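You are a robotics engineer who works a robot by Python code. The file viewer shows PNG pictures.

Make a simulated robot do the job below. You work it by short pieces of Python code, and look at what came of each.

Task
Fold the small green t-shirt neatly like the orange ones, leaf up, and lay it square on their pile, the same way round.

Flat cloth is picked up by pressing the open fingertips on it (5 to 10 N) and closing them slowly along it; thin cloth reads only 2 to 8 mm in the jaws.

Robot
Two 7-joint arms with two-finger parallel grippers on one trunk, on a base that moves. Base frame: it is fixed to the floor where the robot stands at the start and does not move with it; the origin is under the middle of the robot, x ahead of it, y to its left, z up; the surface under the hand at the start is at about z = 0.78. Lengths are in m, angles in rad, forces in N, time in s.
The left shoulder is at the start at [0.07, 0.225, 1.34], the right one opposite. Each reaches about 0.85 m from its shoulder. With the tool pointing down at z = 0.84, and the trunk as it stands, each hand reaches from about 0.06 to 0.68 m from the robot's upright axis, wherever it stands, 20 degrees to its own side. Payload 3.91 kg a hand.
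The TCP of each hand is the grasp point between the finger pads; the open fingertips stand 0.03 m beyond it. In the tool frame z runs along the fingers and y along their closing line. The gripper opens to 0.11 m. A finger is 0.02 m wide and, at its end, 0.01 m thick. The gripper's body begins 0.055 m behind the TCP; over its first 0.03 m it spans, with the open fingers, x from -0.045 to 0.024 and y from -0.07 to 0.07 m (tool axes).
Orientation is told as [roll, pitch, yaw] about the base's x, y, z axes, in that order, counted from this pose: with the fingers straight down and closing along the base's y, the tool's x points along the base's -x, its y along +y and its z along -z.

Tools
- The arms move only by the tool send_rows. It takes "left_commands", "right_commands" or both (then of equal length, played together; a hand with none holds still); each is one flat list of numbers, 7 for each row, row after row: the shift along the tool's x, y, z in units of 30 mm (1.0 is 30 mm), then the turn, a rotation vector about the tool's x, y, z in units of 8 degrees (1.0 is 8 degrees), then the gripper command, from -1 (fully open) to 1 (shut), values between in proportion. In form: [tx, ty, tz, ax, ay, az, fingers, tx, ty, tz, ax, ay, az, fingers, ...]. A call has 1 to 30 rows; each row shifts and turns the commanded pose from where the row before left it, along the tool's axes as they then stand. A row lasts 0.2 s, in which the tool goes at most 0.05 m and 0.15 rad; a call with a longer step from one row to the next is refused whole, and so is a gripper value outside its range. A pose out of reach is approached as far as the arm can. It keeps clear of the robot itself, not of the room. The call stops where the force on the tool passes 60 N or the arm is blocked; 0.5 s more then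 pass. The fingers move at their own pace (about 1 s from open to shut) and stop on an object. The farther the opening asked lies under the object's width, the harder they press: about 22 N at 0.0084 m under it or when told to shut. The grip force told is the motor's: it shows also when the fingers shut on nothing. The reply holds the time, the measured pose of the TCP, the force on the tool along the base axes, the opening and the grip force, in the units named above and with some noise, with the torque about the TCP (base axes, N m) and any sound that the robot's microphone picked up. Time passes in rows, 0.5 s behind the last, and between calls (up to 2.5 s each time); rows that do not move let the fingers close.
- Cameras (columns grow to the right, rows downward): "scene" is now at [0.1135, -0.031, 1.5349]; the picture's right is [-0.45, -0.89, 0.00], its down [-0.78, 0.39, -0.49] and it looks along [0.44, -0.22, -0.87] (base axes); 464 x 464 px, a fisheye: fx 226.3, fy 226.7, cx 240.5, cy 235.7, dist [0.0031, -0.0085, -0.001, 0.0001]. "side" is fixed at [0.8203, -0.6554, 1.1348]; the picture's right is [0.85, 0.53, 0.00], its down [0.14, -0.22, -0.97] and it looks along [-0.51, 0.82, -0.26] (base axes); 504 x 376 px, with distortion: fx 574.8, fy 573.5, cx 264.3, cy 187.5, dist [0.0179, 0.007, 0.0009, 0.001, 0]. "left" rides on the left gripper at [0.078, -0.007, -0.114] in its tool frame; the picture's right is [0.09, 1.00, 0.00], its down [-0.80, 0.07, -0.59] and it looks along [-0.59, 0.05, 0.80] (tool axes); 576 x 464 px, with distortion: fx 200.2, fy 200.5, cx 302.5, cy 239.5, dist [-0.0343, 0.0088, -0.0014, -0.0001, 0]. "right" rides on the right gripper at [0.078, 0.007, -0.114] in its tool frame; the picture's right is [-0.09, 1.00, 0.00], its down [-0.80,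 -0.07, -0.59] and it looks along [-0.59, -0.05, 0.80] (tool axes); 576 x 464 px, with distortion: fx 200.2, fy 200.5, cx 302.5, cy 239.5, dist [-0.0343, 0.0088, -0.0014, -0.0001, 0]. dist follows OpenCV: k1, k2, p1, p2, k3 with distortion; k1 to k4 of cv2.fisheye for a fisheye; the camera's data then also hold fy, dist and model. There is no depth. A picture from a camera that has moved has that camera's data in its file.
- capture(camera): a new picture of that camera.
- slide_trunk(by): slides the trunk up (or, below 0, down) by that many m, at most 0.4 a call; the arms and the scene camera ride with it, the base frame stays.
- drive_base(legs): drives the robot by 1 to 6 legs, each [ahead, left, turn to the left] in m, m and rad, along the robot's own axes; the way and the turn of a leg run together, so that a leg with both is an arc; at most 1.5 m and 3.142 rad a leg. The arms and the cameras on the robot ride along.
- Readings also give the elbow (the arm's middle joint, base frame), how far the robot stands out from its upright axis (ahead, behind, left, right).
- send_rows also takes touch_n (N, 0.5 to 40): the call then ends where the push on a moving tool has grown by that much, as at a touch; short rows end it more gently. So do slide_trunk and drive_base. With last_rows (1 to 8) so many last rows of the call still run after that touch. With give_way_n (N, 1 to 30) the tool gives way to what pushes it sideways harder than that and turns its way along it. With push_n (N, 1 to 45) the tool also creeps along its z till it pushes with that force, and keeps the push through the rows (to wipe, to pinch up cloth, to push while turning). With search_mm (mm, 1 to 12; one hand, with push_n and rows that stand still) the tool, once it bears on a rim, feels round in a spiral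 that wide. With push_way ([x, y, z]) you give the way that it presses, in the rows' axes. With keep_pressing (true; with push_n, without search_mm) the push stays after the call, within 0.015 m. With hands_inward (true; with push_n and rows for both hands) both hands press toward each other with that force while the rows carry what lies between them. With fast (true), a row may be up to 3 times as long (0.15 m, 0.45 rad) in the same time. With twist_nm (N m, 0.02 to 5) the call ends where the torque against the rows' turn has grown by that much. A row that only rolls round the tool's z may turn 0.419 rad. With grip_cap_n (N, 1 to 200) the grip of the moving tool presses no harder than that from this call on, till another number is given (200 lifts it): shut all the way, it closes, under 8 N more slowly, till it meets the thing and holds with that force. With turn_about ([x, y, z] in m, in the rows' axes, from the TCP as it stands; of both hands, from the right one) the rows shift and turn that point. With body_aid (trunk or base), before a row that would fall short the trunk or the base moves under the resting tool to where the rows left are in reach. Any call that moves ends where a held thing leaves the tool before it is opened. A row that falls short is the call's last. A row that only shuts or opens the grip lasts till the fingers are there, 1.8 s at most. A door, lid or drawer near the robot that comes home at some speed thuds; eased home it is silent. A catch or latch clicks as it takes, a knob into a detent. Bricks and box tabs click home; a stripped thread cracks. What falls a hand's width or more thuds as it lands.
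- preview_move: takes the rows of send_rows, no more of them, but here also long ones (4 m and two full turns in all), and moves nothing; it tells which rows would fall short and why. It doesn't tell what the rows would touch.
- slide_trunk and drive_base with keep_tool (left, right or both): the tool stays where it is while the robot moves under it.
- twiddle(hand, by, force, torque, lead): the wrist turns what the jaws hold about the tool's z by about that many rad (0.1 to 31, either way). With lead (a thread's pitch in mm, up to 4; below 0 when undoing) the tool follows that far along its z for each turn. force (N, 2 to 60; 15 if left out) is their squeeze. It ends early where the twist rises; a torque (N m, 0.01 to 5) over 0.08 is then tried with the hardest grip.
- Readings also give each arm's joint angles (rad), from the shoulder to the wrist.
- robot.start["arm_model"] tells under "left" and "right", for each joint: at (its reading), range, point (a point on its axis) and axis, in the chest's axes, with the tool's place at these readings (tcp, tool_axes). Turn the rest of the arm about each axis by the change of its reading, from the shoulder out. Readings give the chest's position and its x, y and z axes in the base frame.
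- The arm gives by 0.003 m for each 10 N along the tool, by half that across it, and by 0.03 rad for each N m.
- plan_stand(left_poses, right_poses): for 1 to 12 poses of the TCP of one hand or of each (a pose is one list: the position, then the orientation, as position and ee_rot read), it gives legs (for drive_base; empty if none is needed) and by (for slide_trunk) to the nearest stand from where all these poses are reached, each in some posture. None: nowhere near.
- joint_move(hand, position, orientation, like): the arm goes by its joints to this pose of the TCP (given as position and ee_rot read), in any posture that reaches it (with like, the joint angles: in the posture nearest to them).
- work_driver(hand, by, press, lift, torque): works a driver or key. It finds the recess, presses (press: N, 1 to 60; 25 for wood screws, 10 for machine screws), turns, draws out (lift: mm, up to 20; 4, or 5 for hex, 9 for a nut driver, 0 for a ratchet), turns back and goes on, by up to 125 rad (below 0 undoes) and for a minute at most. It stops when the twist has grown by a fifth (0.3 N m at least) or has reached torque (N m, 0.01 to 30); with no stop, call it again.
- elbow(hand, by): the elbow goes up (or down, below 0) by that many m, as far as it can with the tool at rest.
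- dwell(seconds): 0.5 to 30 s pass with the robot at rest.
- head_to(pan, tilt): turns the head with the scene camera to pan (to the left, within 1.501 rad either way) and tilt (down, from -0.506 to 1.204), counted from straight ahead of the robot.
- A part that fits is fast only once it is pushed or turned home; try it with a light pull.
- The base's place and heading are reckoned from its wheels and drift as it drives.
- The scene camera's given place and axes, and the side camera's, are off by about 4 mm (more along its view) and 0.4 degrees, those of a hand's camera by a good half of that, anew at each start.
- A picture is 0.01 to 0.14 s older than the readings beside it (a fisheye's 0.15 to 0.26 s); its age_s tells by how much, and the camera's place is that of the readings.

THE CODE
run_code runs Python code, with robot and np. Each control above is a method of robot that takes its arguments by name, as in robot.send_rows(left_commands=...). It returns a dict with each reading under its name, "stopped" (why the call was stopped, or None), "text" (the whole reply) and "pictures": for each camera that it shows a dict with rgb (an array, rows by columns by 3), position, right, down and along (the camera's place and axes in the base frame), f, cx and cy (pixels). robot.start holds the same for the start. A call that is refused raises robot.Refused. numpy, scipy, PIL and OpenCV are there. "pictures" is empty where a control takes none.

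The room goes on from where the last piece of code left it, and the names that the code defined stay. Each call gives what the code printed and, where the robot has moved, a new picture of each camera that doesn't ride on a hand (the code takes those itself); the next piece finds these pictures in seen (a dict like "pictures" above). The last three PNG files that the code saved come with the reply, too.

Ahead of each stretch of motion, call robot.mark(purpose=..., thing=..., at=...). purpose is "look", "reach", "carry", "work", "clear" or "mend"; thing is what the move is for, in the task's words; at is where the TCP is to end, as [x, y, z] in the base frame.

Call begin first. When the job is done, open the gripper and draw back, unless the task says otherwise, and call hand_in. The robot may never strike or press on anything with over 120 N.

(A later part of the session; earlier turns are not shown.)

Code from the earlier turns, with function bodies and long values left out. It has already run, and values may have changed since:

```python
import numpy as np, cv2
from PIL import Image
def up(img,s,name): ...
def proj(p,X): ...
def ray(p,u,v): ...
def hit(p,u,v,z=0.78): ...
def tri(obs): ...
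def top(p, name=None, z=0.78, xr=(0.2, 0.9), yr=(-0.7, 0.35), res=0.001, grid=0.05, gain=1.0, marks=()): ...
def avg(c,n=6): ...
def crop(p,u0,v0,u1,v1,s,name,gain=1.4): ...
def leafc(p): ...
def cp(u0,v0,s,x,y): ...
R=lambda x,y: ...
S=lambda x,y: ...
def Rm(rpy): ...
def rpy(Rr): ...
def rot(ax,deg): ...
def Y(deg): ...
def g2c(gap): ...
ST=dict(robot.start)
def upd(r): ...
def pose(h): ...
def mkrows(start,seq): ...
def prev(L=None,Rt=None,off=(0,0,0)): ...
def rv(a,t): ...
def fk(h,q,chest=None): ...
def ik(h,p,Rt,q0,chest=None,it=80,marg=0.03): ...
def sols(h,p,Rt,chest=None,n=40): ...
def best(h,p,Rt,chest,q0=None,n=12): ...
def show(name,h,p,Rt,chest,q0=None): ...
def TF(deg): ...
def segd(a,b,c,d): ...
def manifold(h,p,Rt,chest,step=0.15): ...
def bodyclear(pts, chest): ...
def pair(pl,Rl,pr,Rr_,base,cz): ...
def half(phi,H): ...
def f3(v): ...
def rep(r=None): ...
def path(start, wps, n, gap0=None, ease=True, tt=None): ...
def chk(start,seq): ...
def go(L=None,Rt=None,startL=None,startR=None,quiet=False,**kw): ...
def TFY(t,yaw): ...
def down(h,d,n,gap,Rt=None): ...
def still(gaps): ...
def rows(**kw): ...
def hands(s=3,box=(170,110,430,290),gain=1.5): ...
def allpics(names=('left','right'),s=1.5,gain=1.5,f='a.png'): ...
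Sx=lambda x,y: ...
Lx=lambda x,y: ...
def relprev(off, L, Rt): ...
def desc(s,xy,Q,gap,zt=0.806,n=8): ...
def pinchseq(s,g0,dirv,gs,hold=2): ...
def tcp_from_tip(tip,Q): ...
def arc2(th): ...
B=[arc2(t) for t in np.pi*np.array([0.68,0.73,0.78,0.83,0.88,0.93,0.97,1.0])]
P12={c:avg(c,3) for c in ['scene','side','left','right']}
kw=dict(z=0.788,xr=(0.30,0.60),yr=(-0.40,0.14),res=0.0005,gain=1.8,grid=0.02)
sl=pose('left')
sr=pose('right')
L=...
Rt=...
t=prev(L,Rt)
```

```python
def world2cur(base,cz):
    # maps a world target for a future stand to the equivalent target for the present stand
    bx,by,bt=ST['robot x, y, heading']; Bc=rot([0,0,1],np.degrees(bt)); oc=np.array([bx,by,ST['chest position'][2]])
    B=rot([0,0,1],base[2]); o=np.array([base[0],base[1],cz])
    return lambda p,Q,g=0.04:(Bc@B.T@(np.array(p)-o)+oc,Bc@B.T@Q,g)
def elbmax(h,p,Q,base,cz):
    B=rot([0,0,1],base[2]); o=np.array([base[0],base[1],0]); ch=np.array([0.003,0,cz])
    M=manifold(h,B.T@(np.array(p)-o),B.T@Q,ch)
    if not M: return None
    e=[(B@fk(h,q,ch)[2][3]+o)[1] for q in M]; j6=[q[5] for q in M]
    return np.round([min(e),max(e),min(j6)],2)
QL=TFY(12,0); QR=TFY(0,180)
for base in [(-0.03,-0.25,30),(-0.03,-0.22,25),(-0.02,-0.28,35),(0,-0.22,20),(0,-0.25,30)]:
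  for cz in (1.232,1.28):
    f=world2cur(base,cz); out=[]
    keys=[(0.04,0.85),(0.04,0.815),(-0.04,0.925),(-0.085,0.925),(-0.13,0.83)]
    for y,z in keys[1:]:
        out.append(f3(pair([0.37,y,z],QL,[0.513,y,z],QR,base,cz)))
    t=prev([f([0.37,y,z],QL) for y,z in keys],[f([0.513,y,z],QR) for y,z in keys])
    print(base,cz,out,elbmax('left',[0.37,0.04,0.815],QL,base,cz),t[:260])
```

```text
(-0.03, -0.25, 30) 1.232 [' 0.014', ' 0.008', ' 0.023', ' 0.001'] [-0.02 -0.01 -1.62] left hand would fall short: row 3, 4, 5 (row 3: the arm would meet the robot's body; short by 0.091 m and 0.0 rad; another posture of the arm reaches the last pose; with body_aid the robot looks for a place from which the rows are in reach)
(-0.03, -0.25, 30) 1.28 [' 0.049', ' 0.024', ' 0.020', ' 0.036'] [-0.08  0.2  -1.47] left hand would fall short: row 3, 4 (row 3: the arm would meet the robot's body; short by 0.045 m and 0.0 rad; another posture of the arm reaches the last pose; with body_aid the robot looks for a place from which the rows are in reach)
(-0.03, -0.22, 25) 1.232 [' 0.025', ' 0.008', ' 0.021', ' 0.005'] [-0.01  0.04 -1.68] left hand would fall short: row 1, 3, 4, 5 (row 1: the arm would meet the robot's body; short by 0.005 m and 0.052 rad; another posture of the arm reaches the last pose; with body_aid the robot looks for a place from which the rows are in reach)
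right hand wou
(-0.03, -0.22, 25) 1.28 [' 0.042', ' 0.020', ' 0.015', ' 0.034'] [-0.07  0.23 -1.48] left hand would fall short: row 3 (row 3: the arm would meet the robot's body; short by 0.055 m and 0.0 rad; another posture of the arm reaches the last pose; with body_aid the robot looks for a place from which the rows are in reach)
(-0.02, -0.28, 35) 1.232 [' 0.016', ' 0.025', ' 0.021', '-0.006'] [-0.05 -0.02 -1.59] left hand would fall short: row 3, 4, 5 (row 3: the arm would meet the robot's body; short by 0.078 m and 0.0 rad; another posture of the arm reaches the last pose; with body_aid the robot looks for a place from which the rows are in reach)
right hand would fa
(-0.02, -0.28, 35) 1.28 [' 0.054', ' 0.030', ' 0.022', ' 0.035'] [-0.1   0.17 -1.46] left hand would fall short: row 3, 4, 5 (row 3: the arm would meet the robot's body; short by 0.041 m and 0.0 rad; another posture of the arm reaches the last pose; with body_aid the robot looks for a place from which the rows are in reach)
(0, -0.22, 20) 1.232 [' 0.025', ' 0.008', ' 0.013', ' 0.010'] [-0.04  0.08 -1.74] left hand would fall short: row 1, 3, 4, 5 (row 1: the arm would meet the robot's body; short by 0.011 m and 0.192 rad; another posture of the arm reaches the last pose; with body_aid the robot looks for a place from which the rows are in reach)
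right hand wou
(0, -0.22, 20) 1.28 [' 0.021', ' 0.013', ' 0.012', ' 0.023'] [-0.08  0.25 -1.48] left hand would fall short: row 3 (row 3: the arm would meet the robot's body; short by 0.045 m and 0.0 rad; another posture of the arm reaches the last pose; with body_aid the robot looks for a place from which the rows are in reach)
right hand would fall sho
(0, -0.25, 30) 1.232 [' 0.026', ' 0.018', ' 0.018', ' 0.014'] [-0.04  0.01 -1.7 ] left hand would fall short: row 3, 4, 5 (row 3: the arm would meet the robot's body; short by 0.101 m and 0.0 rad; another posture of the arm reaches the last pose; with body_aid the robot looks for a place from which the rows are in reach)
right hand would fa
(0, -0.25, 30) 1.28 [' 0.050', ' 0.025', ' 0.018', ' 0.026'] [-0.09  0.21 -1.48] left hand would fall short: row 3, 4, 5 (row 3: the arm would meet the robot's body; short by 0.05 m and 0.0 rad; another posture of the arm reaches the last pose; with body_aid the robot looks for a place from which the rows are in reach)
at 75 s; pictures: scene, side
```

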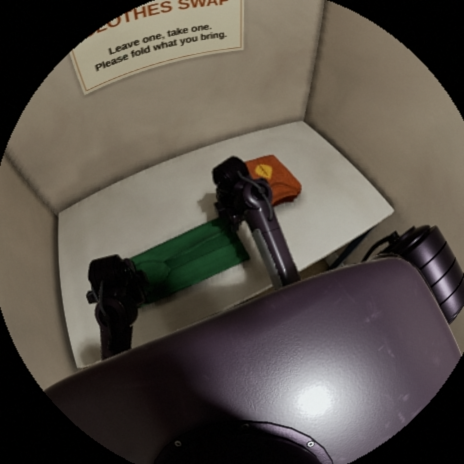

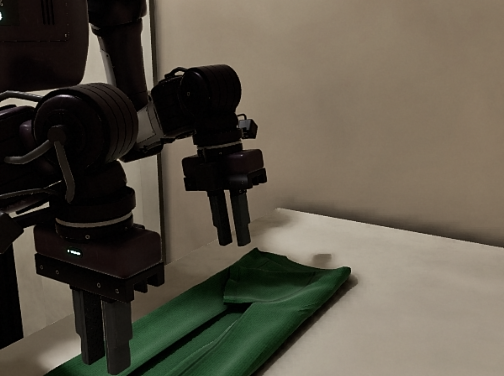

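```python
import re
def short(t): 
    return ' || '.join(re.sub(r'; (another|with body_aid|the last pose).*','',l).replace('hand would fall short','') for l in t.split('\n'))
def rides(base,cz):
    # where the hands are after the stand has changed with the arms riding along
    f=world2cur(base,cz)
for base in [(0,-0.25,30),(-0.02,-0.23,30),(0,-0.22,25),(0,-0.28,35),(-0.02,-0.26,35),(0,-0.20,20)]:
  for cz in (1.30,1.33):
    f=world2cur(base,cz)
    keys=[(0.04,0.85,12),(0.04,0.812,12),(0.0,0.88,14),(-0.04,0.915,16),(-0.07,0.915,16),(-0.11,0.87,14),(-0.125,0.83,12),(-0.125,0.812,12)]
    t=prev([f([0.37,y,z],TFY(tl,0)) for y,z,tl in keys],[f([0.513,y,z],QR) for y,z,tl in keys])
    print(base,cz,[f3(pair([0.37,y,z],TFY(tl,0),[0.513,y,z],QR,base,cz)) for y,z,tl in (keys[1],keys[4],keys[7])],elbmax('left',[0.37,-0.04,0.915],TFY(16,0),base,cz),short(t))
```

```text
(0, -0.25, 30) 1.3 [' 0.044', ' 0.025', ' 0.048'] [-0.08  0.04 -1.75] every row is in reach
(0, -0.25, 30) 1.33 [' 0.035', ' 0.012', ' 0.071'] [-0.02 -0.01 -1.55] every row is in reach
(-0.02, -0.23, 30) 1.3 [' 0.053', ' 0.016', ' 0.054'] [-0.04  0.04 -1.72] every row is in reach
(-0.02, -0.23, 30) 1.33 [' 0.045', ' 0.020', ' 0.067'] [-0.03  0.03 -1.54] every row is in reach
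(0, -0.22, 25) 1.3 [' 0.041', ' 0.021', ' 0.047'] [-0.05  0.09 -1.77] right : row 1, 2, 3 (row 1: the arm would meet the robot's body; short by 0.072 m and 0.332 rad
(0, -0.22, 25) 1.33 [' 0.033', ' 0.014', ' 0.071'] [ 0.01  0.04 -1.58] right : row 4, 5 (row 4: the arm would meet the robot's body; short by 0.008 m and 0.0 rad
(0, -0.28, 35) 1.3 [' 0.050', ' 0.011', ' 0.051'] [-0.09 -0.01 -1.72] every row is in reach
(0, -0.28, 35) 1.33 [' 0.039', ' 0.017', ' 0.071'] [-0.08 -0.03 -1.54] every row is in reach
(-0.02, -0.26, 35) 1.3 [' 0.057', ' 0.006', ' 0.056'] [-0.06 -0.01 -1.68] every row is in reach
(-0.02, -0.26, 35) 1.33 [' 0.046', ' 0.022', ' 0.064'] [-0.09  0.02 -1.53] every row is in reach
(0, -0.2, 20) 1.3 [' 0.029', ' 0.017', ' 0.045'] [-0.04  0.12 -1.78] right : row 1, 2, 3, 4 (row 1: the arm would meet the robot's body; short by 0.099 m and 0.454 rad
(0, -0.2, 20) 1.33 [' 0.021', ' 0.017', ' 0.071'] [ 0.02  0.07 -1.61] right : row 1, 2, 3, 4 (row 1: the arm would meet the robot's body; short by 0.112 m and 0.489 rad
at 75 s; pictures: scene, side
```

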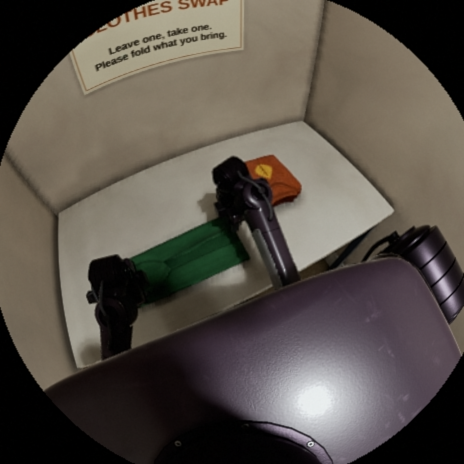

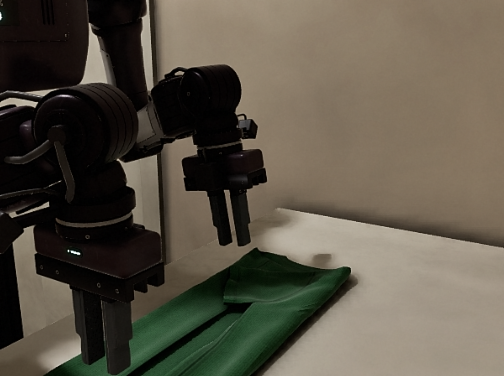

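```python
def leg_to(x,y,thdeg):
    bx,by,bt=ST['robot x, y, heading']; d=np.radians(thdeg)-bt
    a=bt+d/2; s=np.sinc(d/2/np.pi); D_=np.array([x-bx,y-by])
    return [float((np.cos(a)*D_[0]+np.sin(a)*D_[1])/s),float((-np.sin(a)*D_[0]+np.cos(a)*D_[1])/s),float(d)]
def extra(r):
    known=('time_s','left_','right_','trunk travel','robot x','stands out','chest','head pan','left joints allow','right joints allow')
    print('>>',[l for l in r['text'].split('\n') if not l.startswith(known)])
robot.mark(purpose='reach',thing='green t-shirt',at=[0.37,0.04,0.815])
r=robot.slide_trunk(by=0.08); extra(r); upd(r)
lg=leg_to(-0.02,-0.245,32); print(lg)
r=robot.drive_base(legs=[lg]); extra(r); rep(r)
P14={c:avg(c,4) for c in ['scene','right','left']}
kw=dict(z=0.79,xr=(0.22,0.78),yr=(-0.70,0.2),res=0.0008,gain=1.8)
top(P14['scene'],'a.png',**kw); top(P14['right'],'b.png',**kw); top(P14['left'],'c.png',**kw)
```

```text
>> ['stops so far: 1']
[-0.04558497218736446, -0.07816864202970301, 0.5565053606381855]
>> ['stops so far: 1']
left [0.2219 0.0708 0.9473] [  9.8   0.  -58.4] F [ 1.4  1.4 -0.5] gap 0.0216 0.1 q [-0.17  0.26 -0.46  2.22  0.32 -1.8  -1.37] elb [-0.145, 0.03, 1.019]
right [ 0.4531 -0.157   0.9477] [  0.    0.  121.5] F [ 0.4  0.  -1.5] gap 0.0221 0.1 q [ 0.08 -0.12 -0.01  1.89 -0.29 -1.98 -1.29] elb [0.172, -0.345, 1.014]
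t 78.9 base [-0.0254, -0.2424, 0.547] chest [-0.0219, -0.2403, 1.3118] out [0.51, 0.26, 0.36, 0.29]
at 79 s; pictures: scene, side, a.png, b.png, c.png
```

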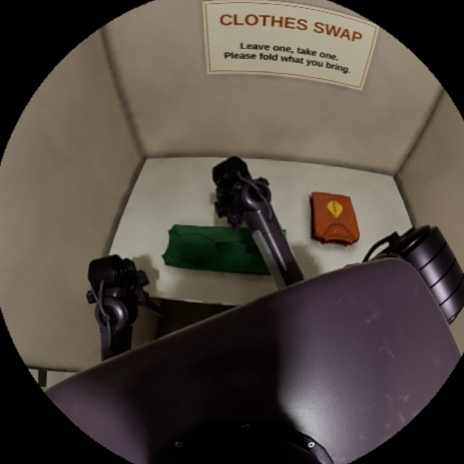

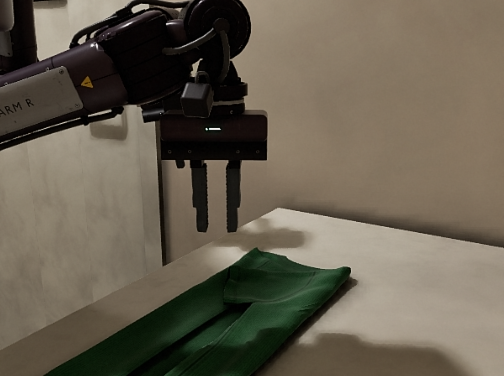

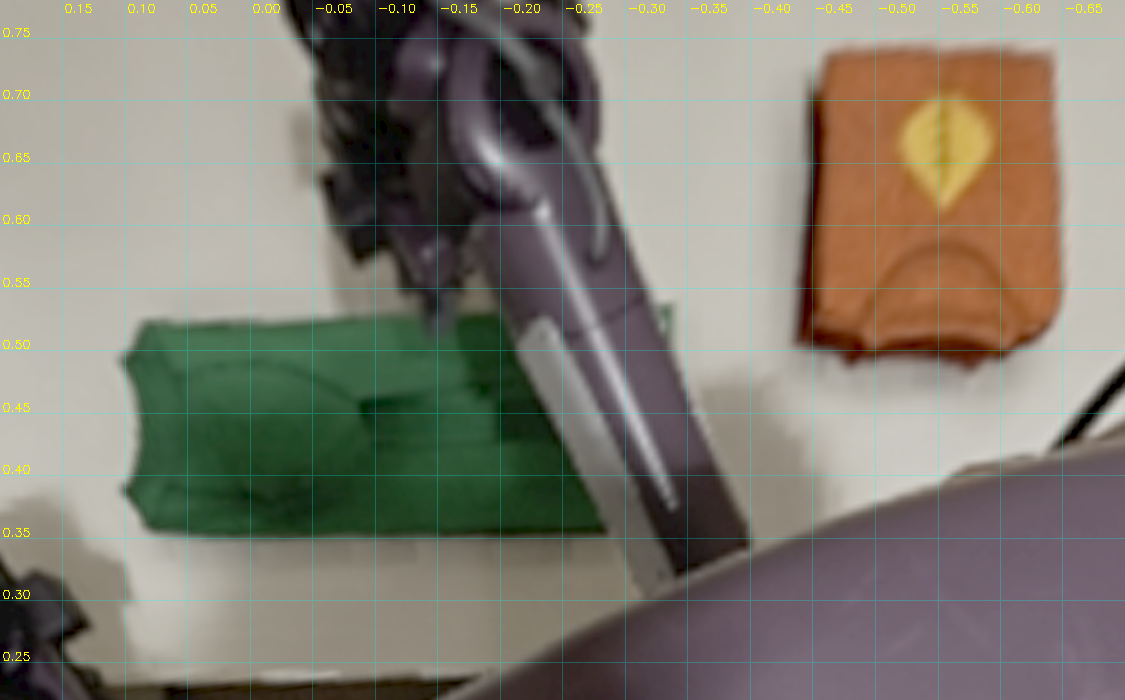

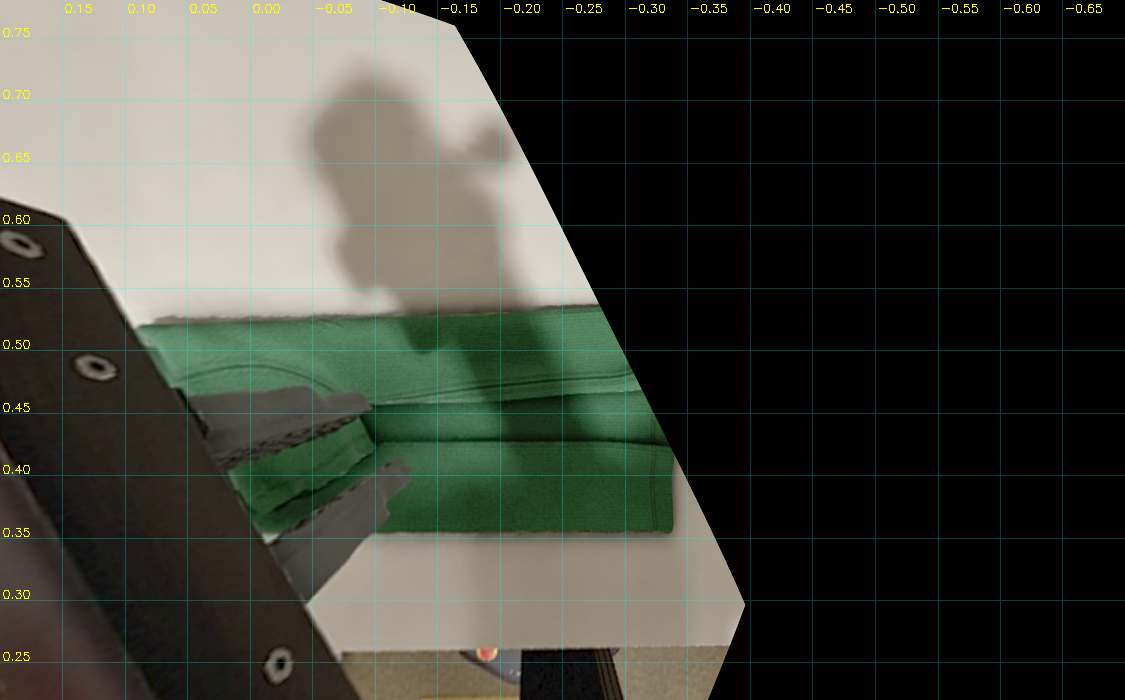

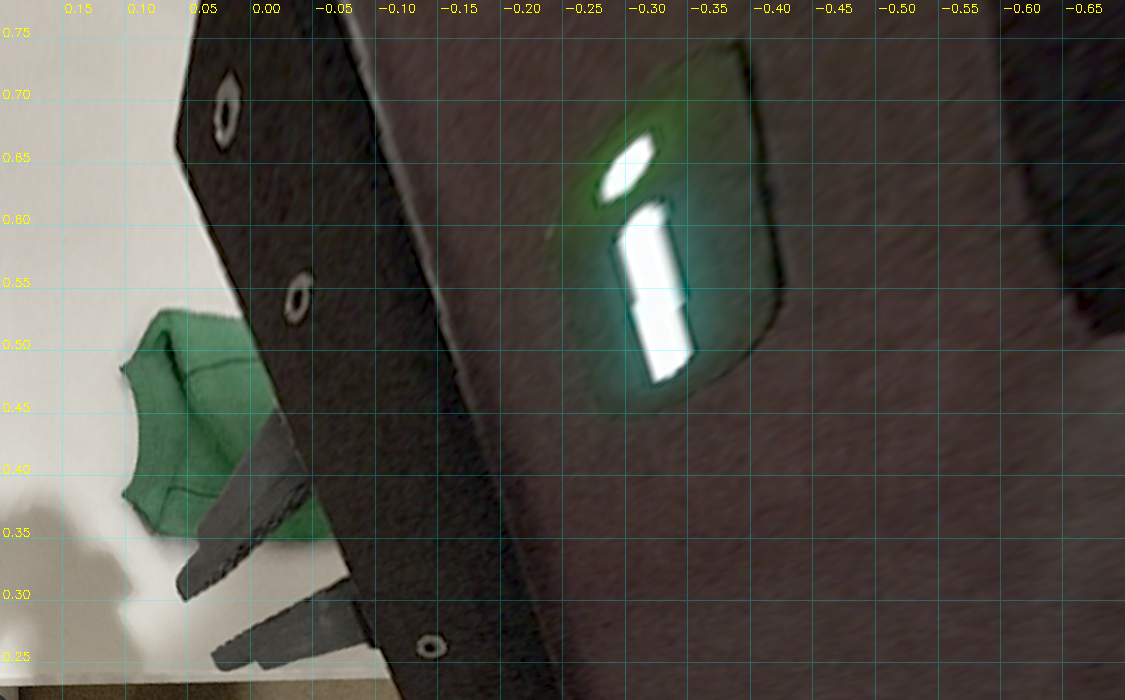

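```python
sl=pose('left'); sr=pose('right')
QL=TFY(11,0); QR=TFY(-2,180)
n=20
L=path(sl,[([0.31,0.06,0.875],rot([0,1,0],-12)@Y(-48),0.04),([0.365,0.046,0.85],QL,0.04)],n,tt=[0,0.45,1])
Rt=path(sr,[([0.52,-0.05,0.90],Y(152),0.04),([0.51,0.044,0.85],QR,0.04)],n,tt=[0,0.5,1])
t=prev(L,Rt); print(chk(sl,L),chk(sr,Rt),t)
if 'every row' in t:
    robot.mark(purpose='reach',thing='green t-shirt',at=[0.367,0.046,0.816])
    go(L,Rt)
    P15={c:avg(c,4) for c in ['left','right','side']}
    Image.fromarray(np.hstack([top(P15[c],z=0.792,xr=(0.30,0.58),yr=(-0.08,0.14),res=0.0003,gain=1.9,grid=0.02) for c in ('left','right')])).save('a.png')
    Image.fromarray(np.hstack([crop(P15[c],0,0,576,464,1.5,None,1.6) for c in ('left','right')])).save('b.png')
```

```text
(np.float64(0.017004220851795905), np.float64(0.08463929989184293)) (np.float64(0.01740349074227453), np.float64(0.059100051447931345)) every row is in reach
>> left joints allow a turn about the tool's z of: [5.411, 0.0] | right joints allow a turn about the tool's z of: [1.222, -1.745] | stops so far: 1
left [0.365  0.0457 0.8502] [  0.1 -11.    0. ] F [ 1.2  1.8 -0.9] gap 0.0395 0.1 q [ 0.11 -0.14 -0.46  1.53  0.71 -1.48 -0.79] elb [-0.011, -0.03, 1.018]
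right [0.5105 0.0442 0.8502] [  0.   -2.1 179.7] F [-1.3 -1.1 -3.3] gap 0.04 0.1 q [ 0.76 -0.18 -0.23  0.65 -0.5  -1.44 -1.81] elb [0.309, -0.235, 1.11]
t 83.8 base [-0.0254, -0.2424, 0.547] chest [-0.0209, -0.2397, 1.3119] out [0.7, 0.26, 0.29, 0.29]
at 84 s; pictures: scene, side, a.png, b.png
```

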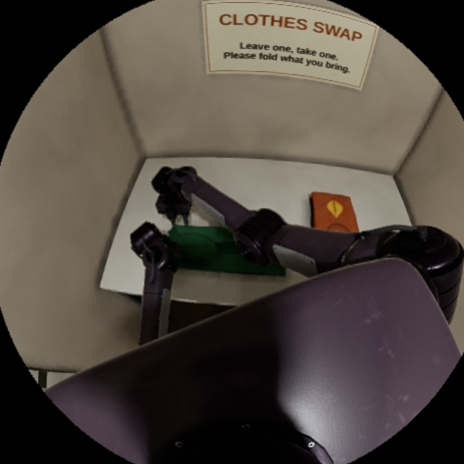

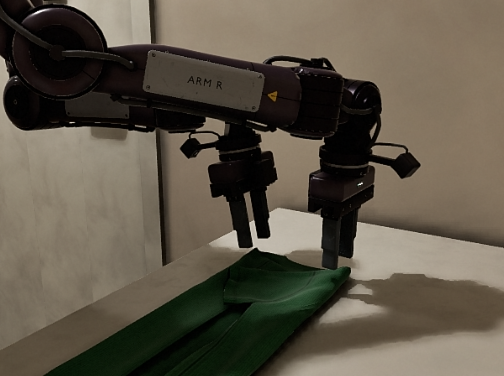

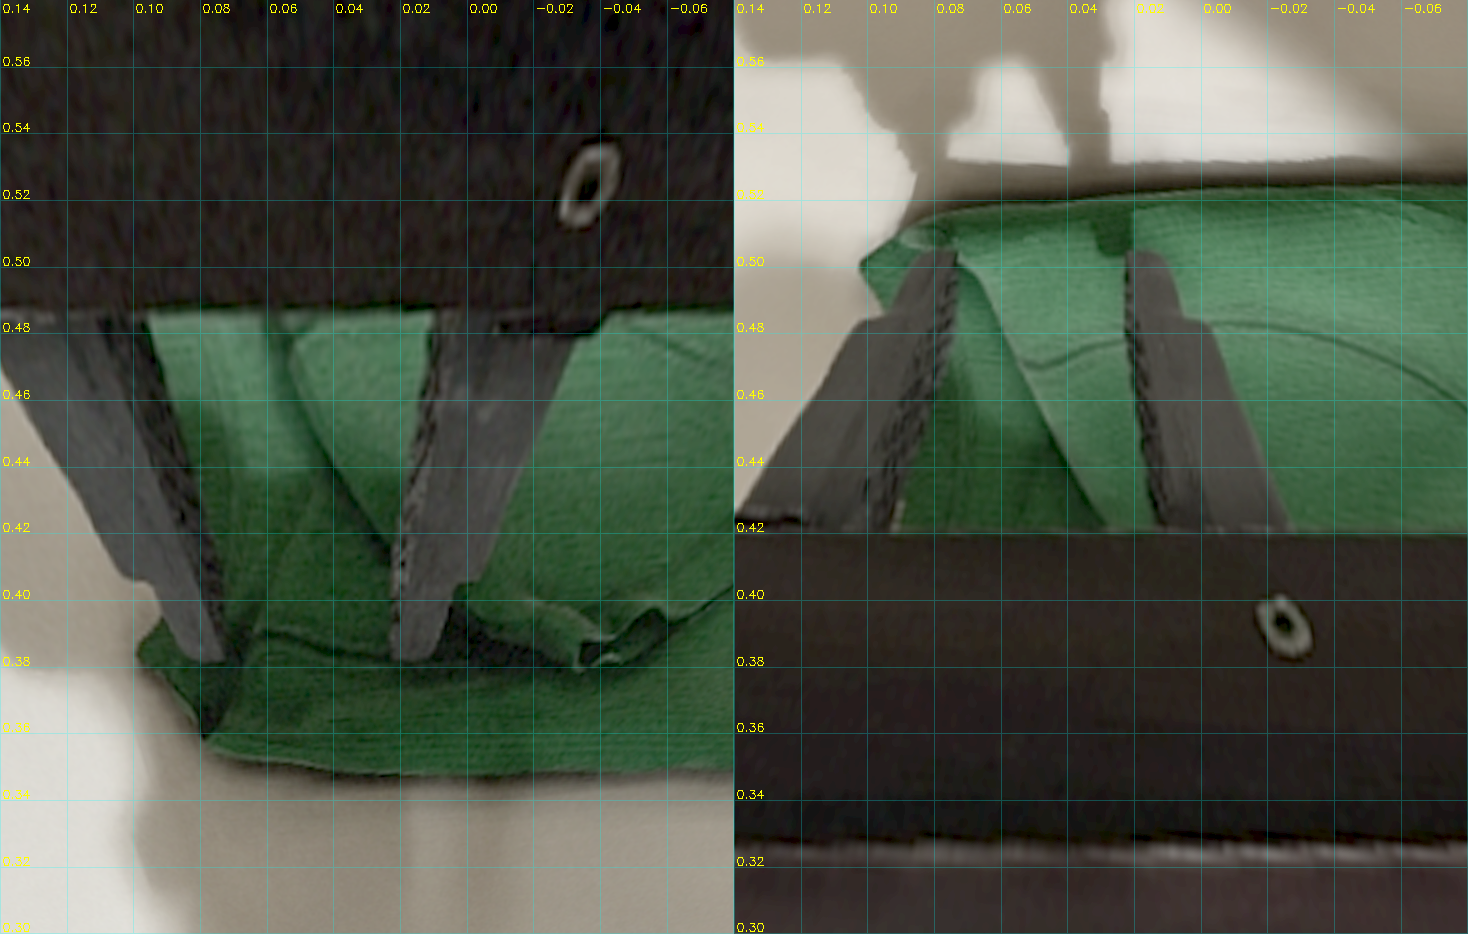

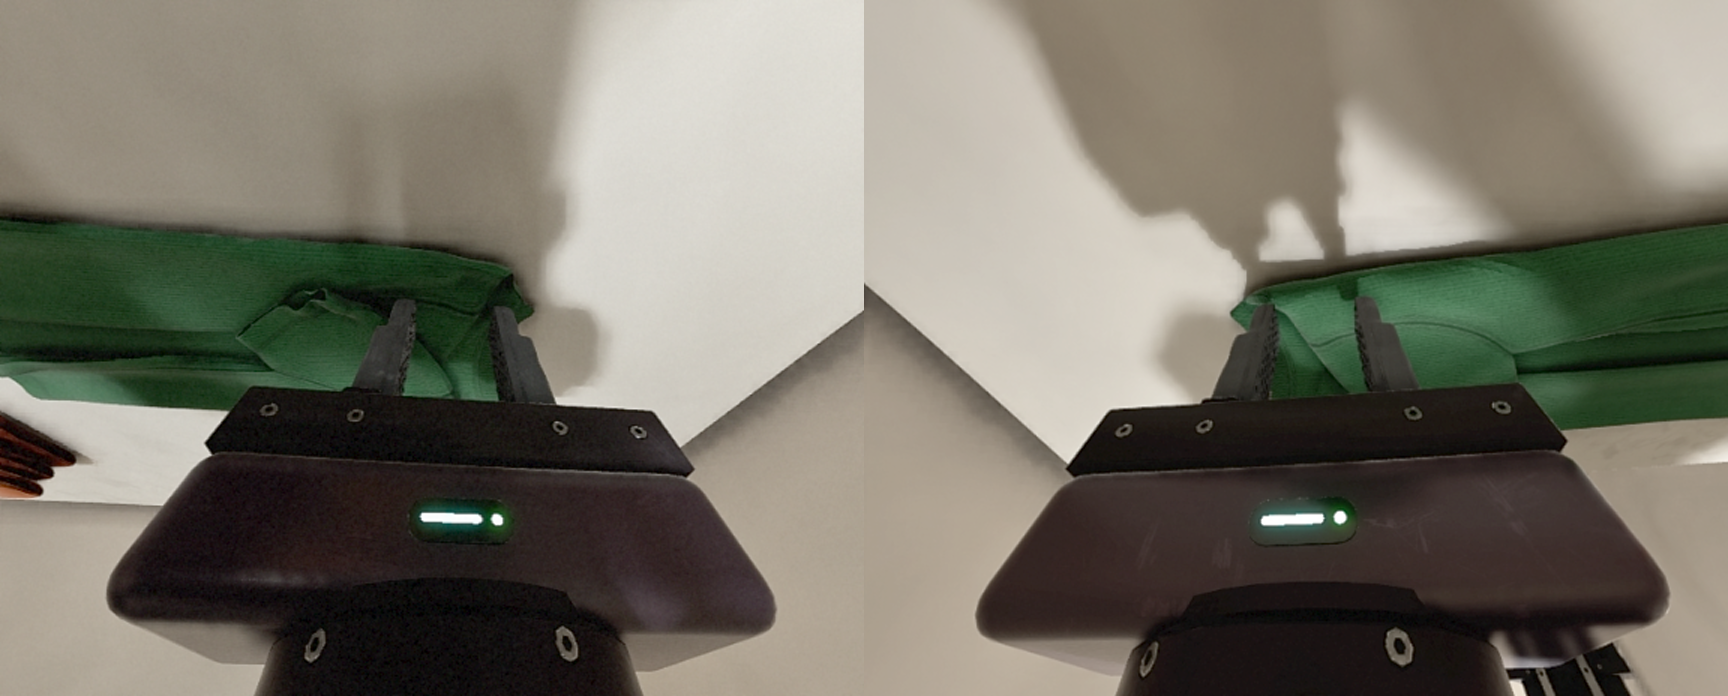

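```python
sl=pose('left'); sr=pose('right')
go(desc(sl,(0.361,0.046),QL,0.04,zt=0.808,n=10),desc(sr,(0.505,0.046),QR,0.04,zt=0.808,n=10),touch_n=5)
P16=hands()
```

```text
>> left joints allow a turn about the tool's z of: [5.411, 0.0] | right joints allow a turn about the tool's z of: [1.047, -1.396] | stops so far: 1 | stopped in row 10 (right hand): the force on the tool changed by as much as was asked; the commanded pose now lies on the row's line, as far along as the tool got
STOPPED stopped in row 10 (right hand): the force on the tool changed by as much as was asked; the commanded pose now lies on the row's line, as far along as the tool got
left [0.3606 0.0451 0.8164] [  0. -11.   0.] F [1.4 0.5 0.8] gap 0.0395 0.0 q [ 0.07 -0.15 -0.4   1.48  0.46 -1.38 -0.61] elb [-0.022, -0.037, 1.016]
right [0.5044 0.0462 0.8164] [ 1.000e-01 -1.600e+00 -1.798e+02] F [-0.7 -2.1  0.4] gap 0.04 0.0 q [ 0.8  -0.18 -0.3   0.5  -0.43 -1.3  -1.84] elb [0.313, -0.228, 1.119]
t 86.3 base [-0.0254, -0.2424, 0.547] chest [-0.0214, -0.2401, 1.3122] out [0.69, 0.26, 0.29, 0.29]
at 86 s; pictures: scene, side, a.png
```

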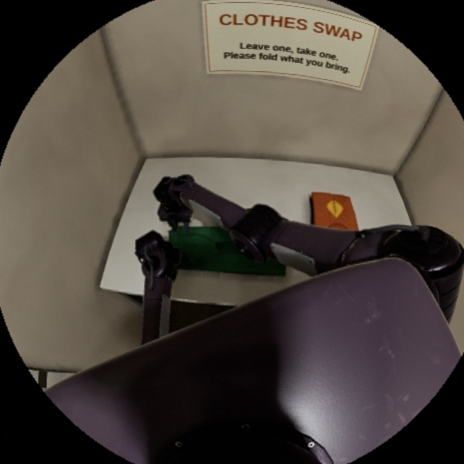

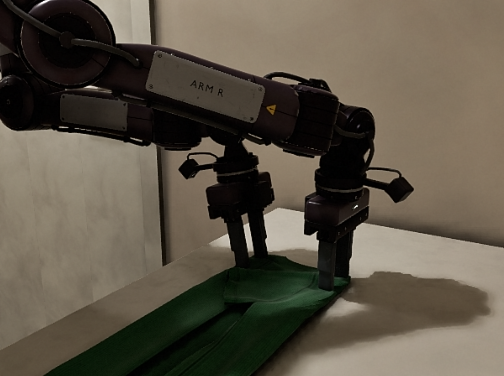

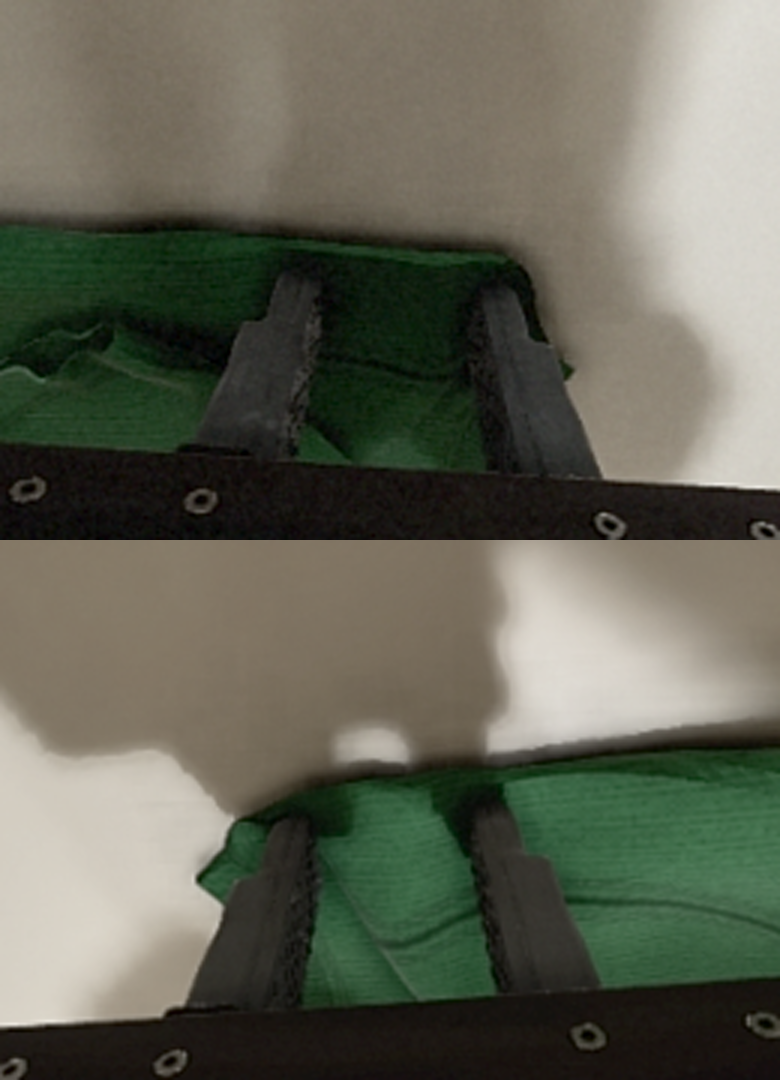

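```python
robot.mark(purpose='work',thing='green t-shirt',at=[0.361,0.03,0.815])
def pinchseq(s,g0,dirv,gs,hold=3,gmin=0.008):
    out=[(s[0],s[1],g0)]*hold
    for g in gs: out.append((s[0]+np.array(dirv,float)*(g0-max(g,gmin))/2,s[1],g))
    return out
gs=[0.035,0.030,0.025,0.020,0.015,0,0,0]
go(pinchseq(pose('left'),0.04,[0,-1,0],gs),pinchseq(pose('right'),0.04,[0,-1,0],gs),push_n=7)
P16=hands()
crop(avg('side',4),150,200,420,376,4.5,'b.png',2.0)
keys=[(0.02,0.845,12),(-0.01,0.885,14),(-0.05,0.915,16),(-0.075,0.918,16),(-0.11,0.87,14),(-0.125,0.83,12)]
print(short(prev([([0.361,y,z],TFY(tl,0),0) for y,z,tl in keys],[([0.505,y,z],QR,0) for y,z,tl in keys])))
```

```text
>> left joints allow a turn about the tool's z of: [5.411, 0.0] | right joints allow a turn about the tool's z of: [1.222, -1.571] | stops so far: 1
left [0.3627 0.0313 0.8149] [  0.1 -11.1   0. ] F [1.6 3.1 6.1] gap 0.0076 6.7 q [ 0.06 -0.15 -0.43  1.47  0.48 -1.37 -0.59] elb [-0.021, -0.039, 1.017]
right [0.5047 0.0326 0.8149] [  -0.5   -1.8 -179.5] F [-2.4  0.8  7.9] gap 0.0028 22.1 q [ 0.74 -0.15 -0.28  0.6  -0.49 -1.33 -1.82] elb [0.31, -0.243, 1.105]
t 89.2 base [-0.0254, -0.2423, 0.547] chest [-0.0228, -0.2402, 1.3123] out [0.69, 0.26, 0.29, 0.29]
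every row is in reach
at 89 s; pictures: scene, side, a.png, b.png
```

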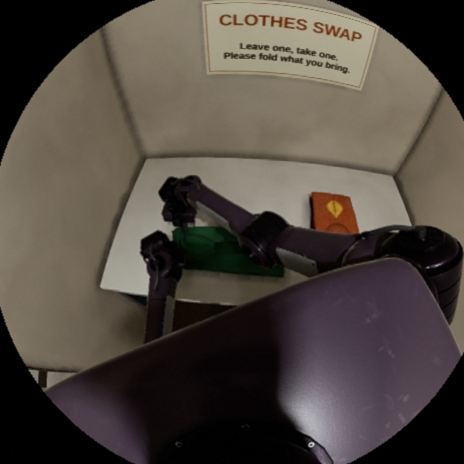

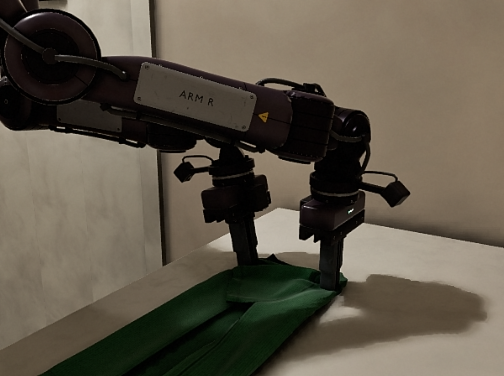

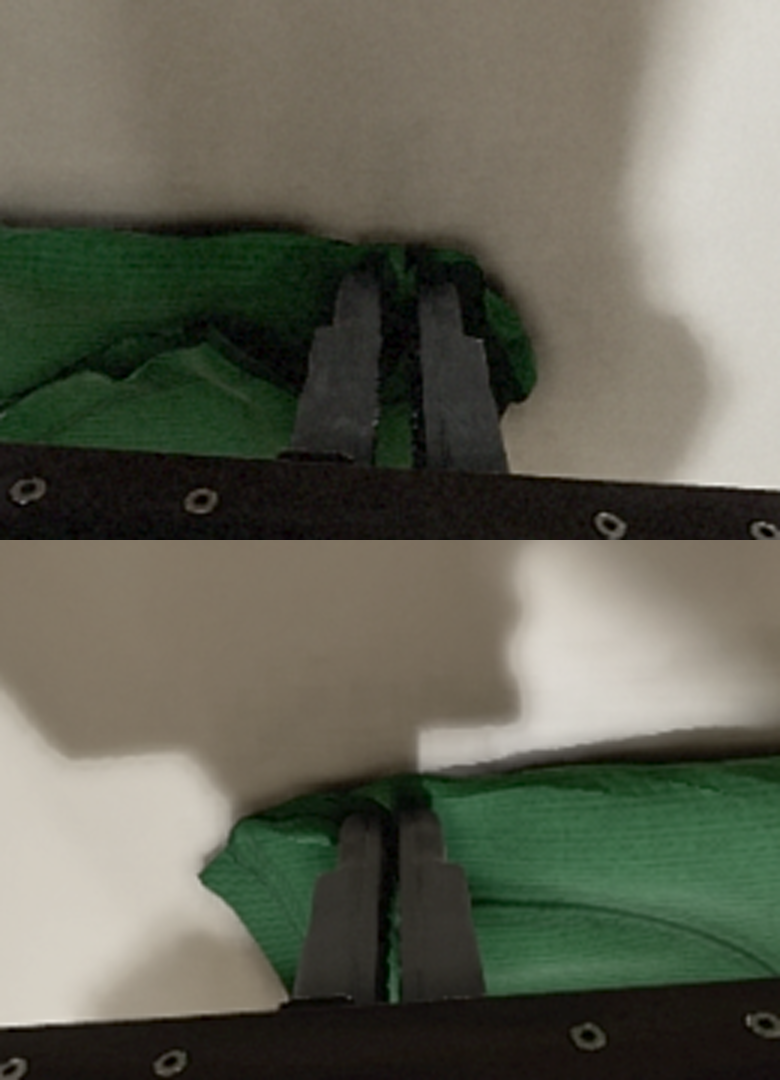

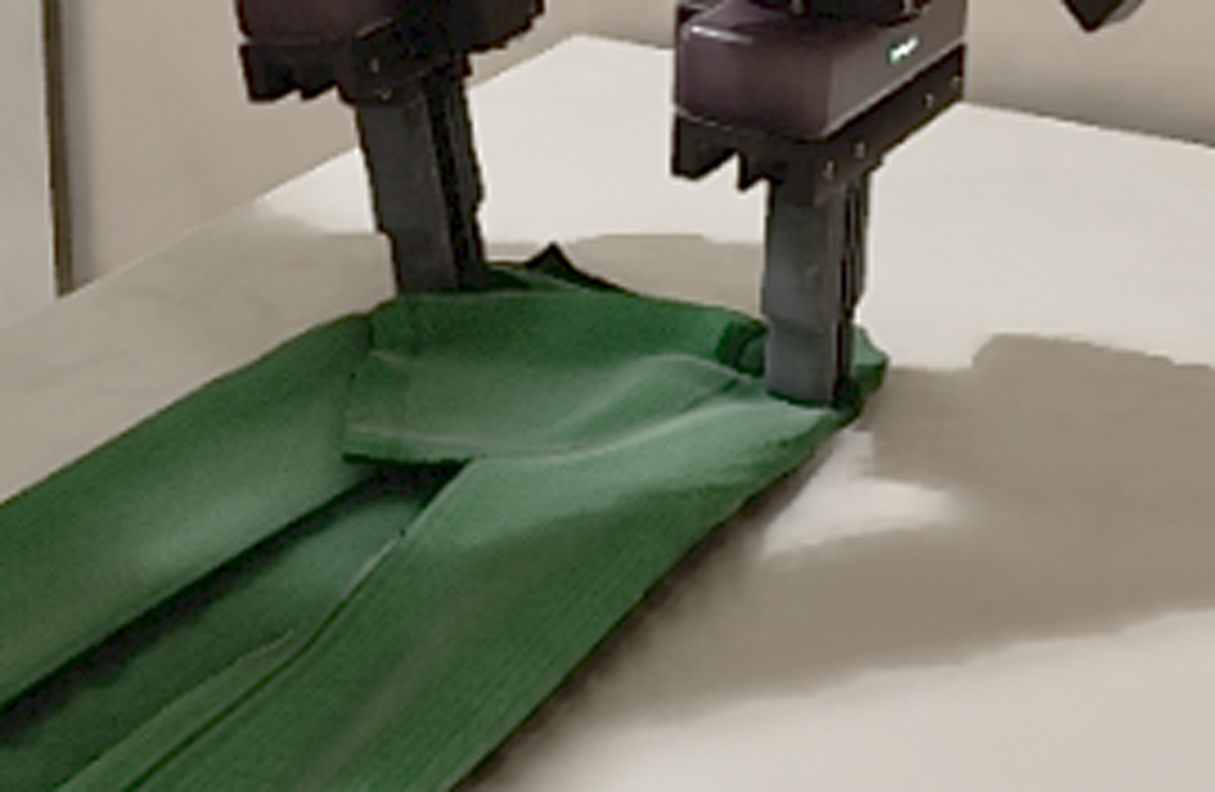

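```python
P17={c:avg(c,8) for c in ['right','left']}
Image.fromarray(np.vstack([crop(P17['right'],215,165,365,275,7,None,2.2),crop(P17['left'],235,165,385,275,7,None,2.4)])).save('a.png')
Image.fromarray(np.hstack([top(P17[c],z=0.788,xr=(0.32,0.56),yr=(-0.06,0.13),res=0.0003,gain=2.1,grid=0.02) for c in ('left','right')])).save('b.png')
```

```text
at 89 s; pictures: a.png, b.png
```

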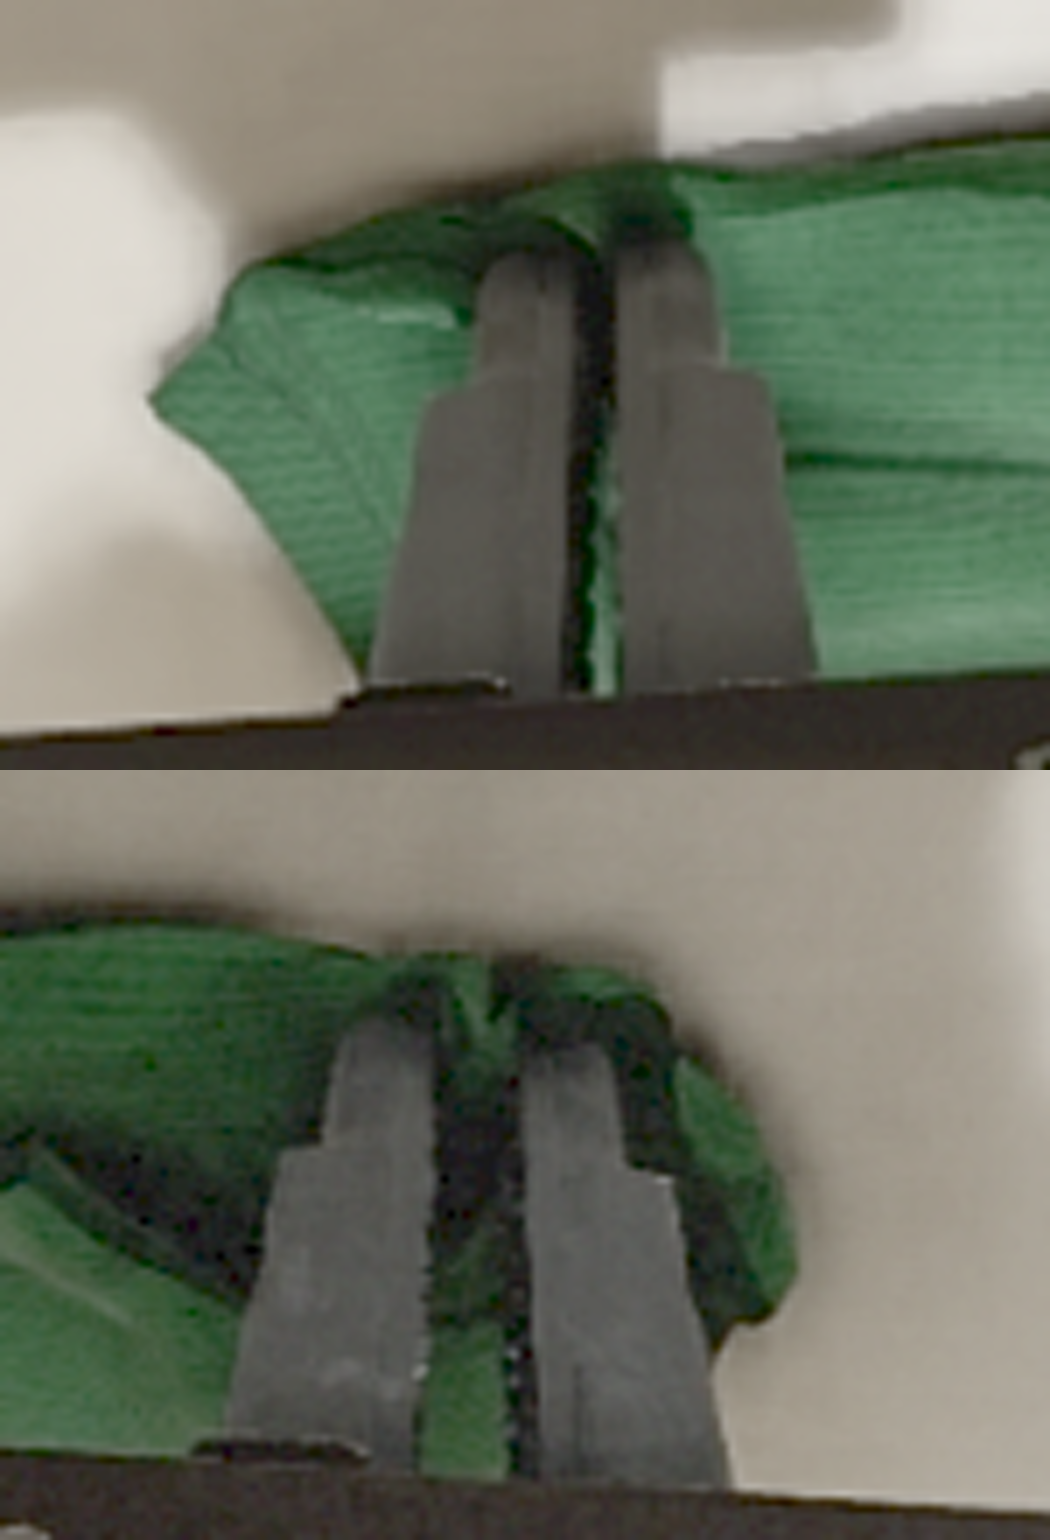

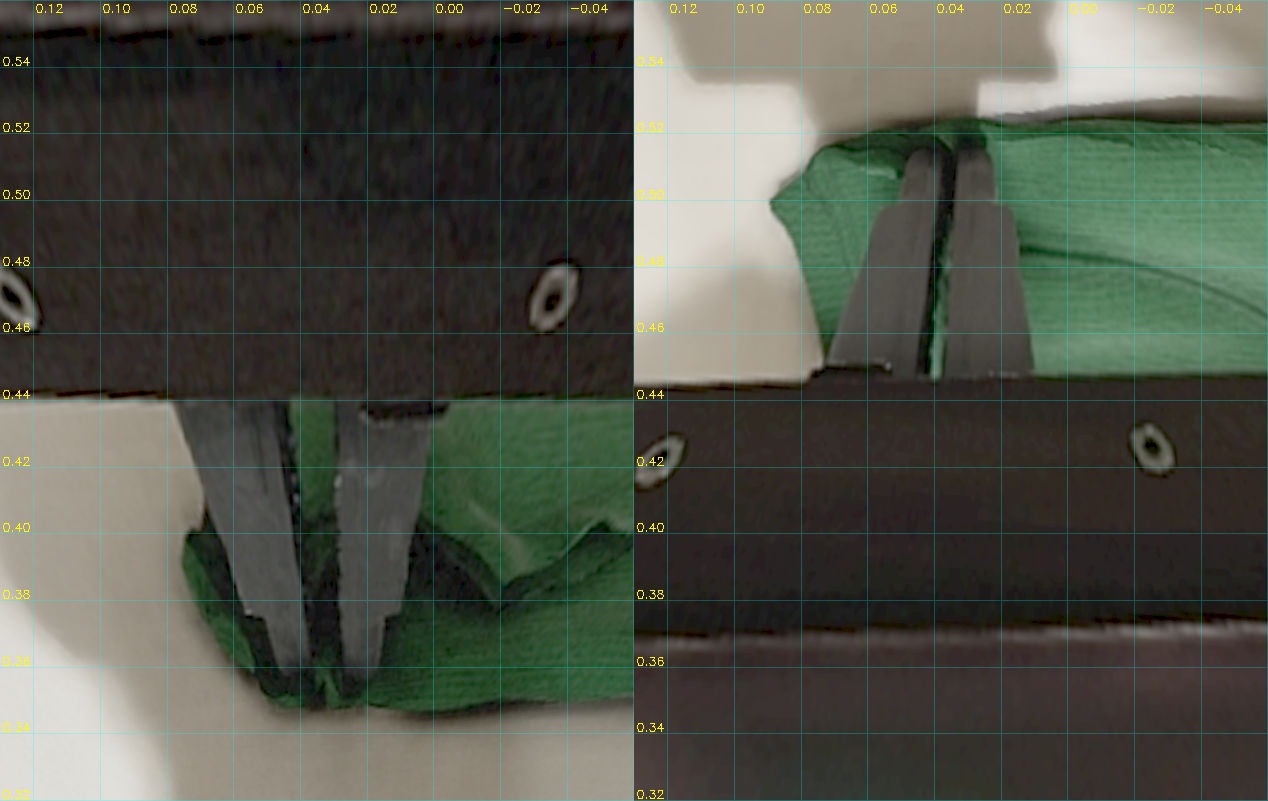

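```python
sr=pose('right')
QR2=rot([1,0,0],-2)@TFY(-6,180)
tip=np.array([0.5085,0.0445,0.786]); tc=tcp_from_tip(tip,QR2); print(tc)
robot.mark(purpose='mend',thing='green t-shirt',at=list(tc))
Rt=[(sr[0]+[0,0,0.001],sr[1],0.016)]*2+path(sr,[(sr[0]+[0.002,0.003,0.012],sr[1],0.025),(tc+[0,0,0.016],QR2,0.042)],7,gap0=0.016)
Rt=Rt[:2]+[(p,Q,0.042 if i>1 else 0.025) for i,(p,Q,g) in enumerate(Rt[2:])]
t=prev(None,Rt+[(tc+[0,0,-0.005],QR2,0.042)]); print(t)
if 'every row' in t:
    go(None,Rt)
    P18={'right':avg('right',6)}
    crop(P18['right'],215,165,365,275,7,'a.png',2.2)
    top(P18['right'],'b.png',z=0.79,xr=(0.42,0.56),yr=(-0.04,0.12),res=0.0002,gain=2.1,grid=0.01)
```

```text
[0.51163585 0.04554125 0.81581748]
right hand would fall short: row 10 (row 10: the arm is stretched; short by 0.006 m and 0.0 rad; the last pose is in reach with the trunk moved by -0.15 m; with body_aid the robot looks for a place from which the rows are in reach)
at 89 s; pictures: scene, side
```

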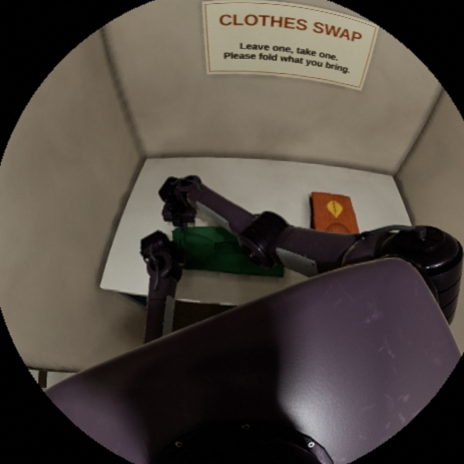

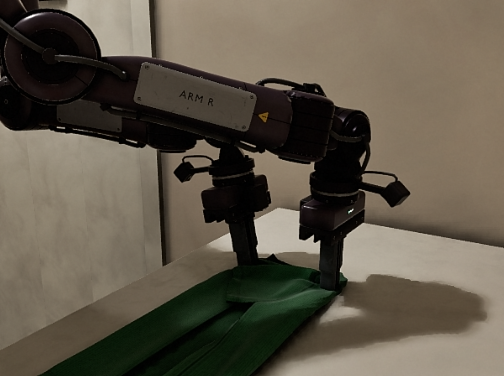

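```python
for rx,ty in ((-2,-3),(-1.5,-3),(-1,-3),(-1,-2),(0,-3),(0,-2)):
    QR2=rot([1,0,0],rx)@TFY(ty,180)
    tip=np.array([0.5095,0.0435,0.7855]); tc=tcp_from_tip(tip,QR2)
    Rt=[(sr[0]+[0,0,0.001],sr[1],0.016)]*2+path(sr,[(sr[0]+[0.002,0.003,0.012],sr[1],0.025),(tc+[0,0,0.016],QR2,0.042)],7,gap0=0.016)
    Rt=Rt[:2]+[(p,Q,0.042 if i>1 else 0.025) for i,(p,Q,g) in enumerate(Rt[2:])]
    t=prev(None,Rt+[(tc+[0,0,-0.007],QR2,0.042)]); print(rx,ty,short(t))
    if 'every row' in t: break
if 'every row' in t:
    go(None,Rt)
    P18={'right':avg('right',6)}
    crop(P18['right'],215,165,365,275,7,'a.png',2.2)
    top(P18['right'],'b.png',z=0.79,xr=(0.42,0.56),yr=(-0.04,0.12),res=0.0002,gain=2.1,grid=0.01)
```

```text
-2 -3 every row is in reach
>> right joints allow a turn about the tool's z of: [1.222, -1.396] | stops so far: 1
left [0.363  0.031  0.8149] [  0. -11.   0.] F [0.5 2.5 6.7] gap 0.0076 7.0 q [ 0.06 -0.15 -0.43  1.47  0.48 -1.38 -0.59] elb [-0.022, -0.039, 1.017]
right [0.5106 0.0417 0.826 ] [  2.6  -3.  179.9] F [ 0.3  0.8 -1.3] gap 0.042 0.0 q [ 0.86 -0.19 -0.28  0.42 -0.43 -1.34 -1.86] elb [0.321, -0.221, 1.133]
t 91.4 base [-0.0254, -0.2424, 0.547] chest [-0.0216, -0.2398, 1.3123] out [0.7, 0.26, 0.29, 0.29]
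at 91 s; pictures: scene, side, a.png, b.png
```

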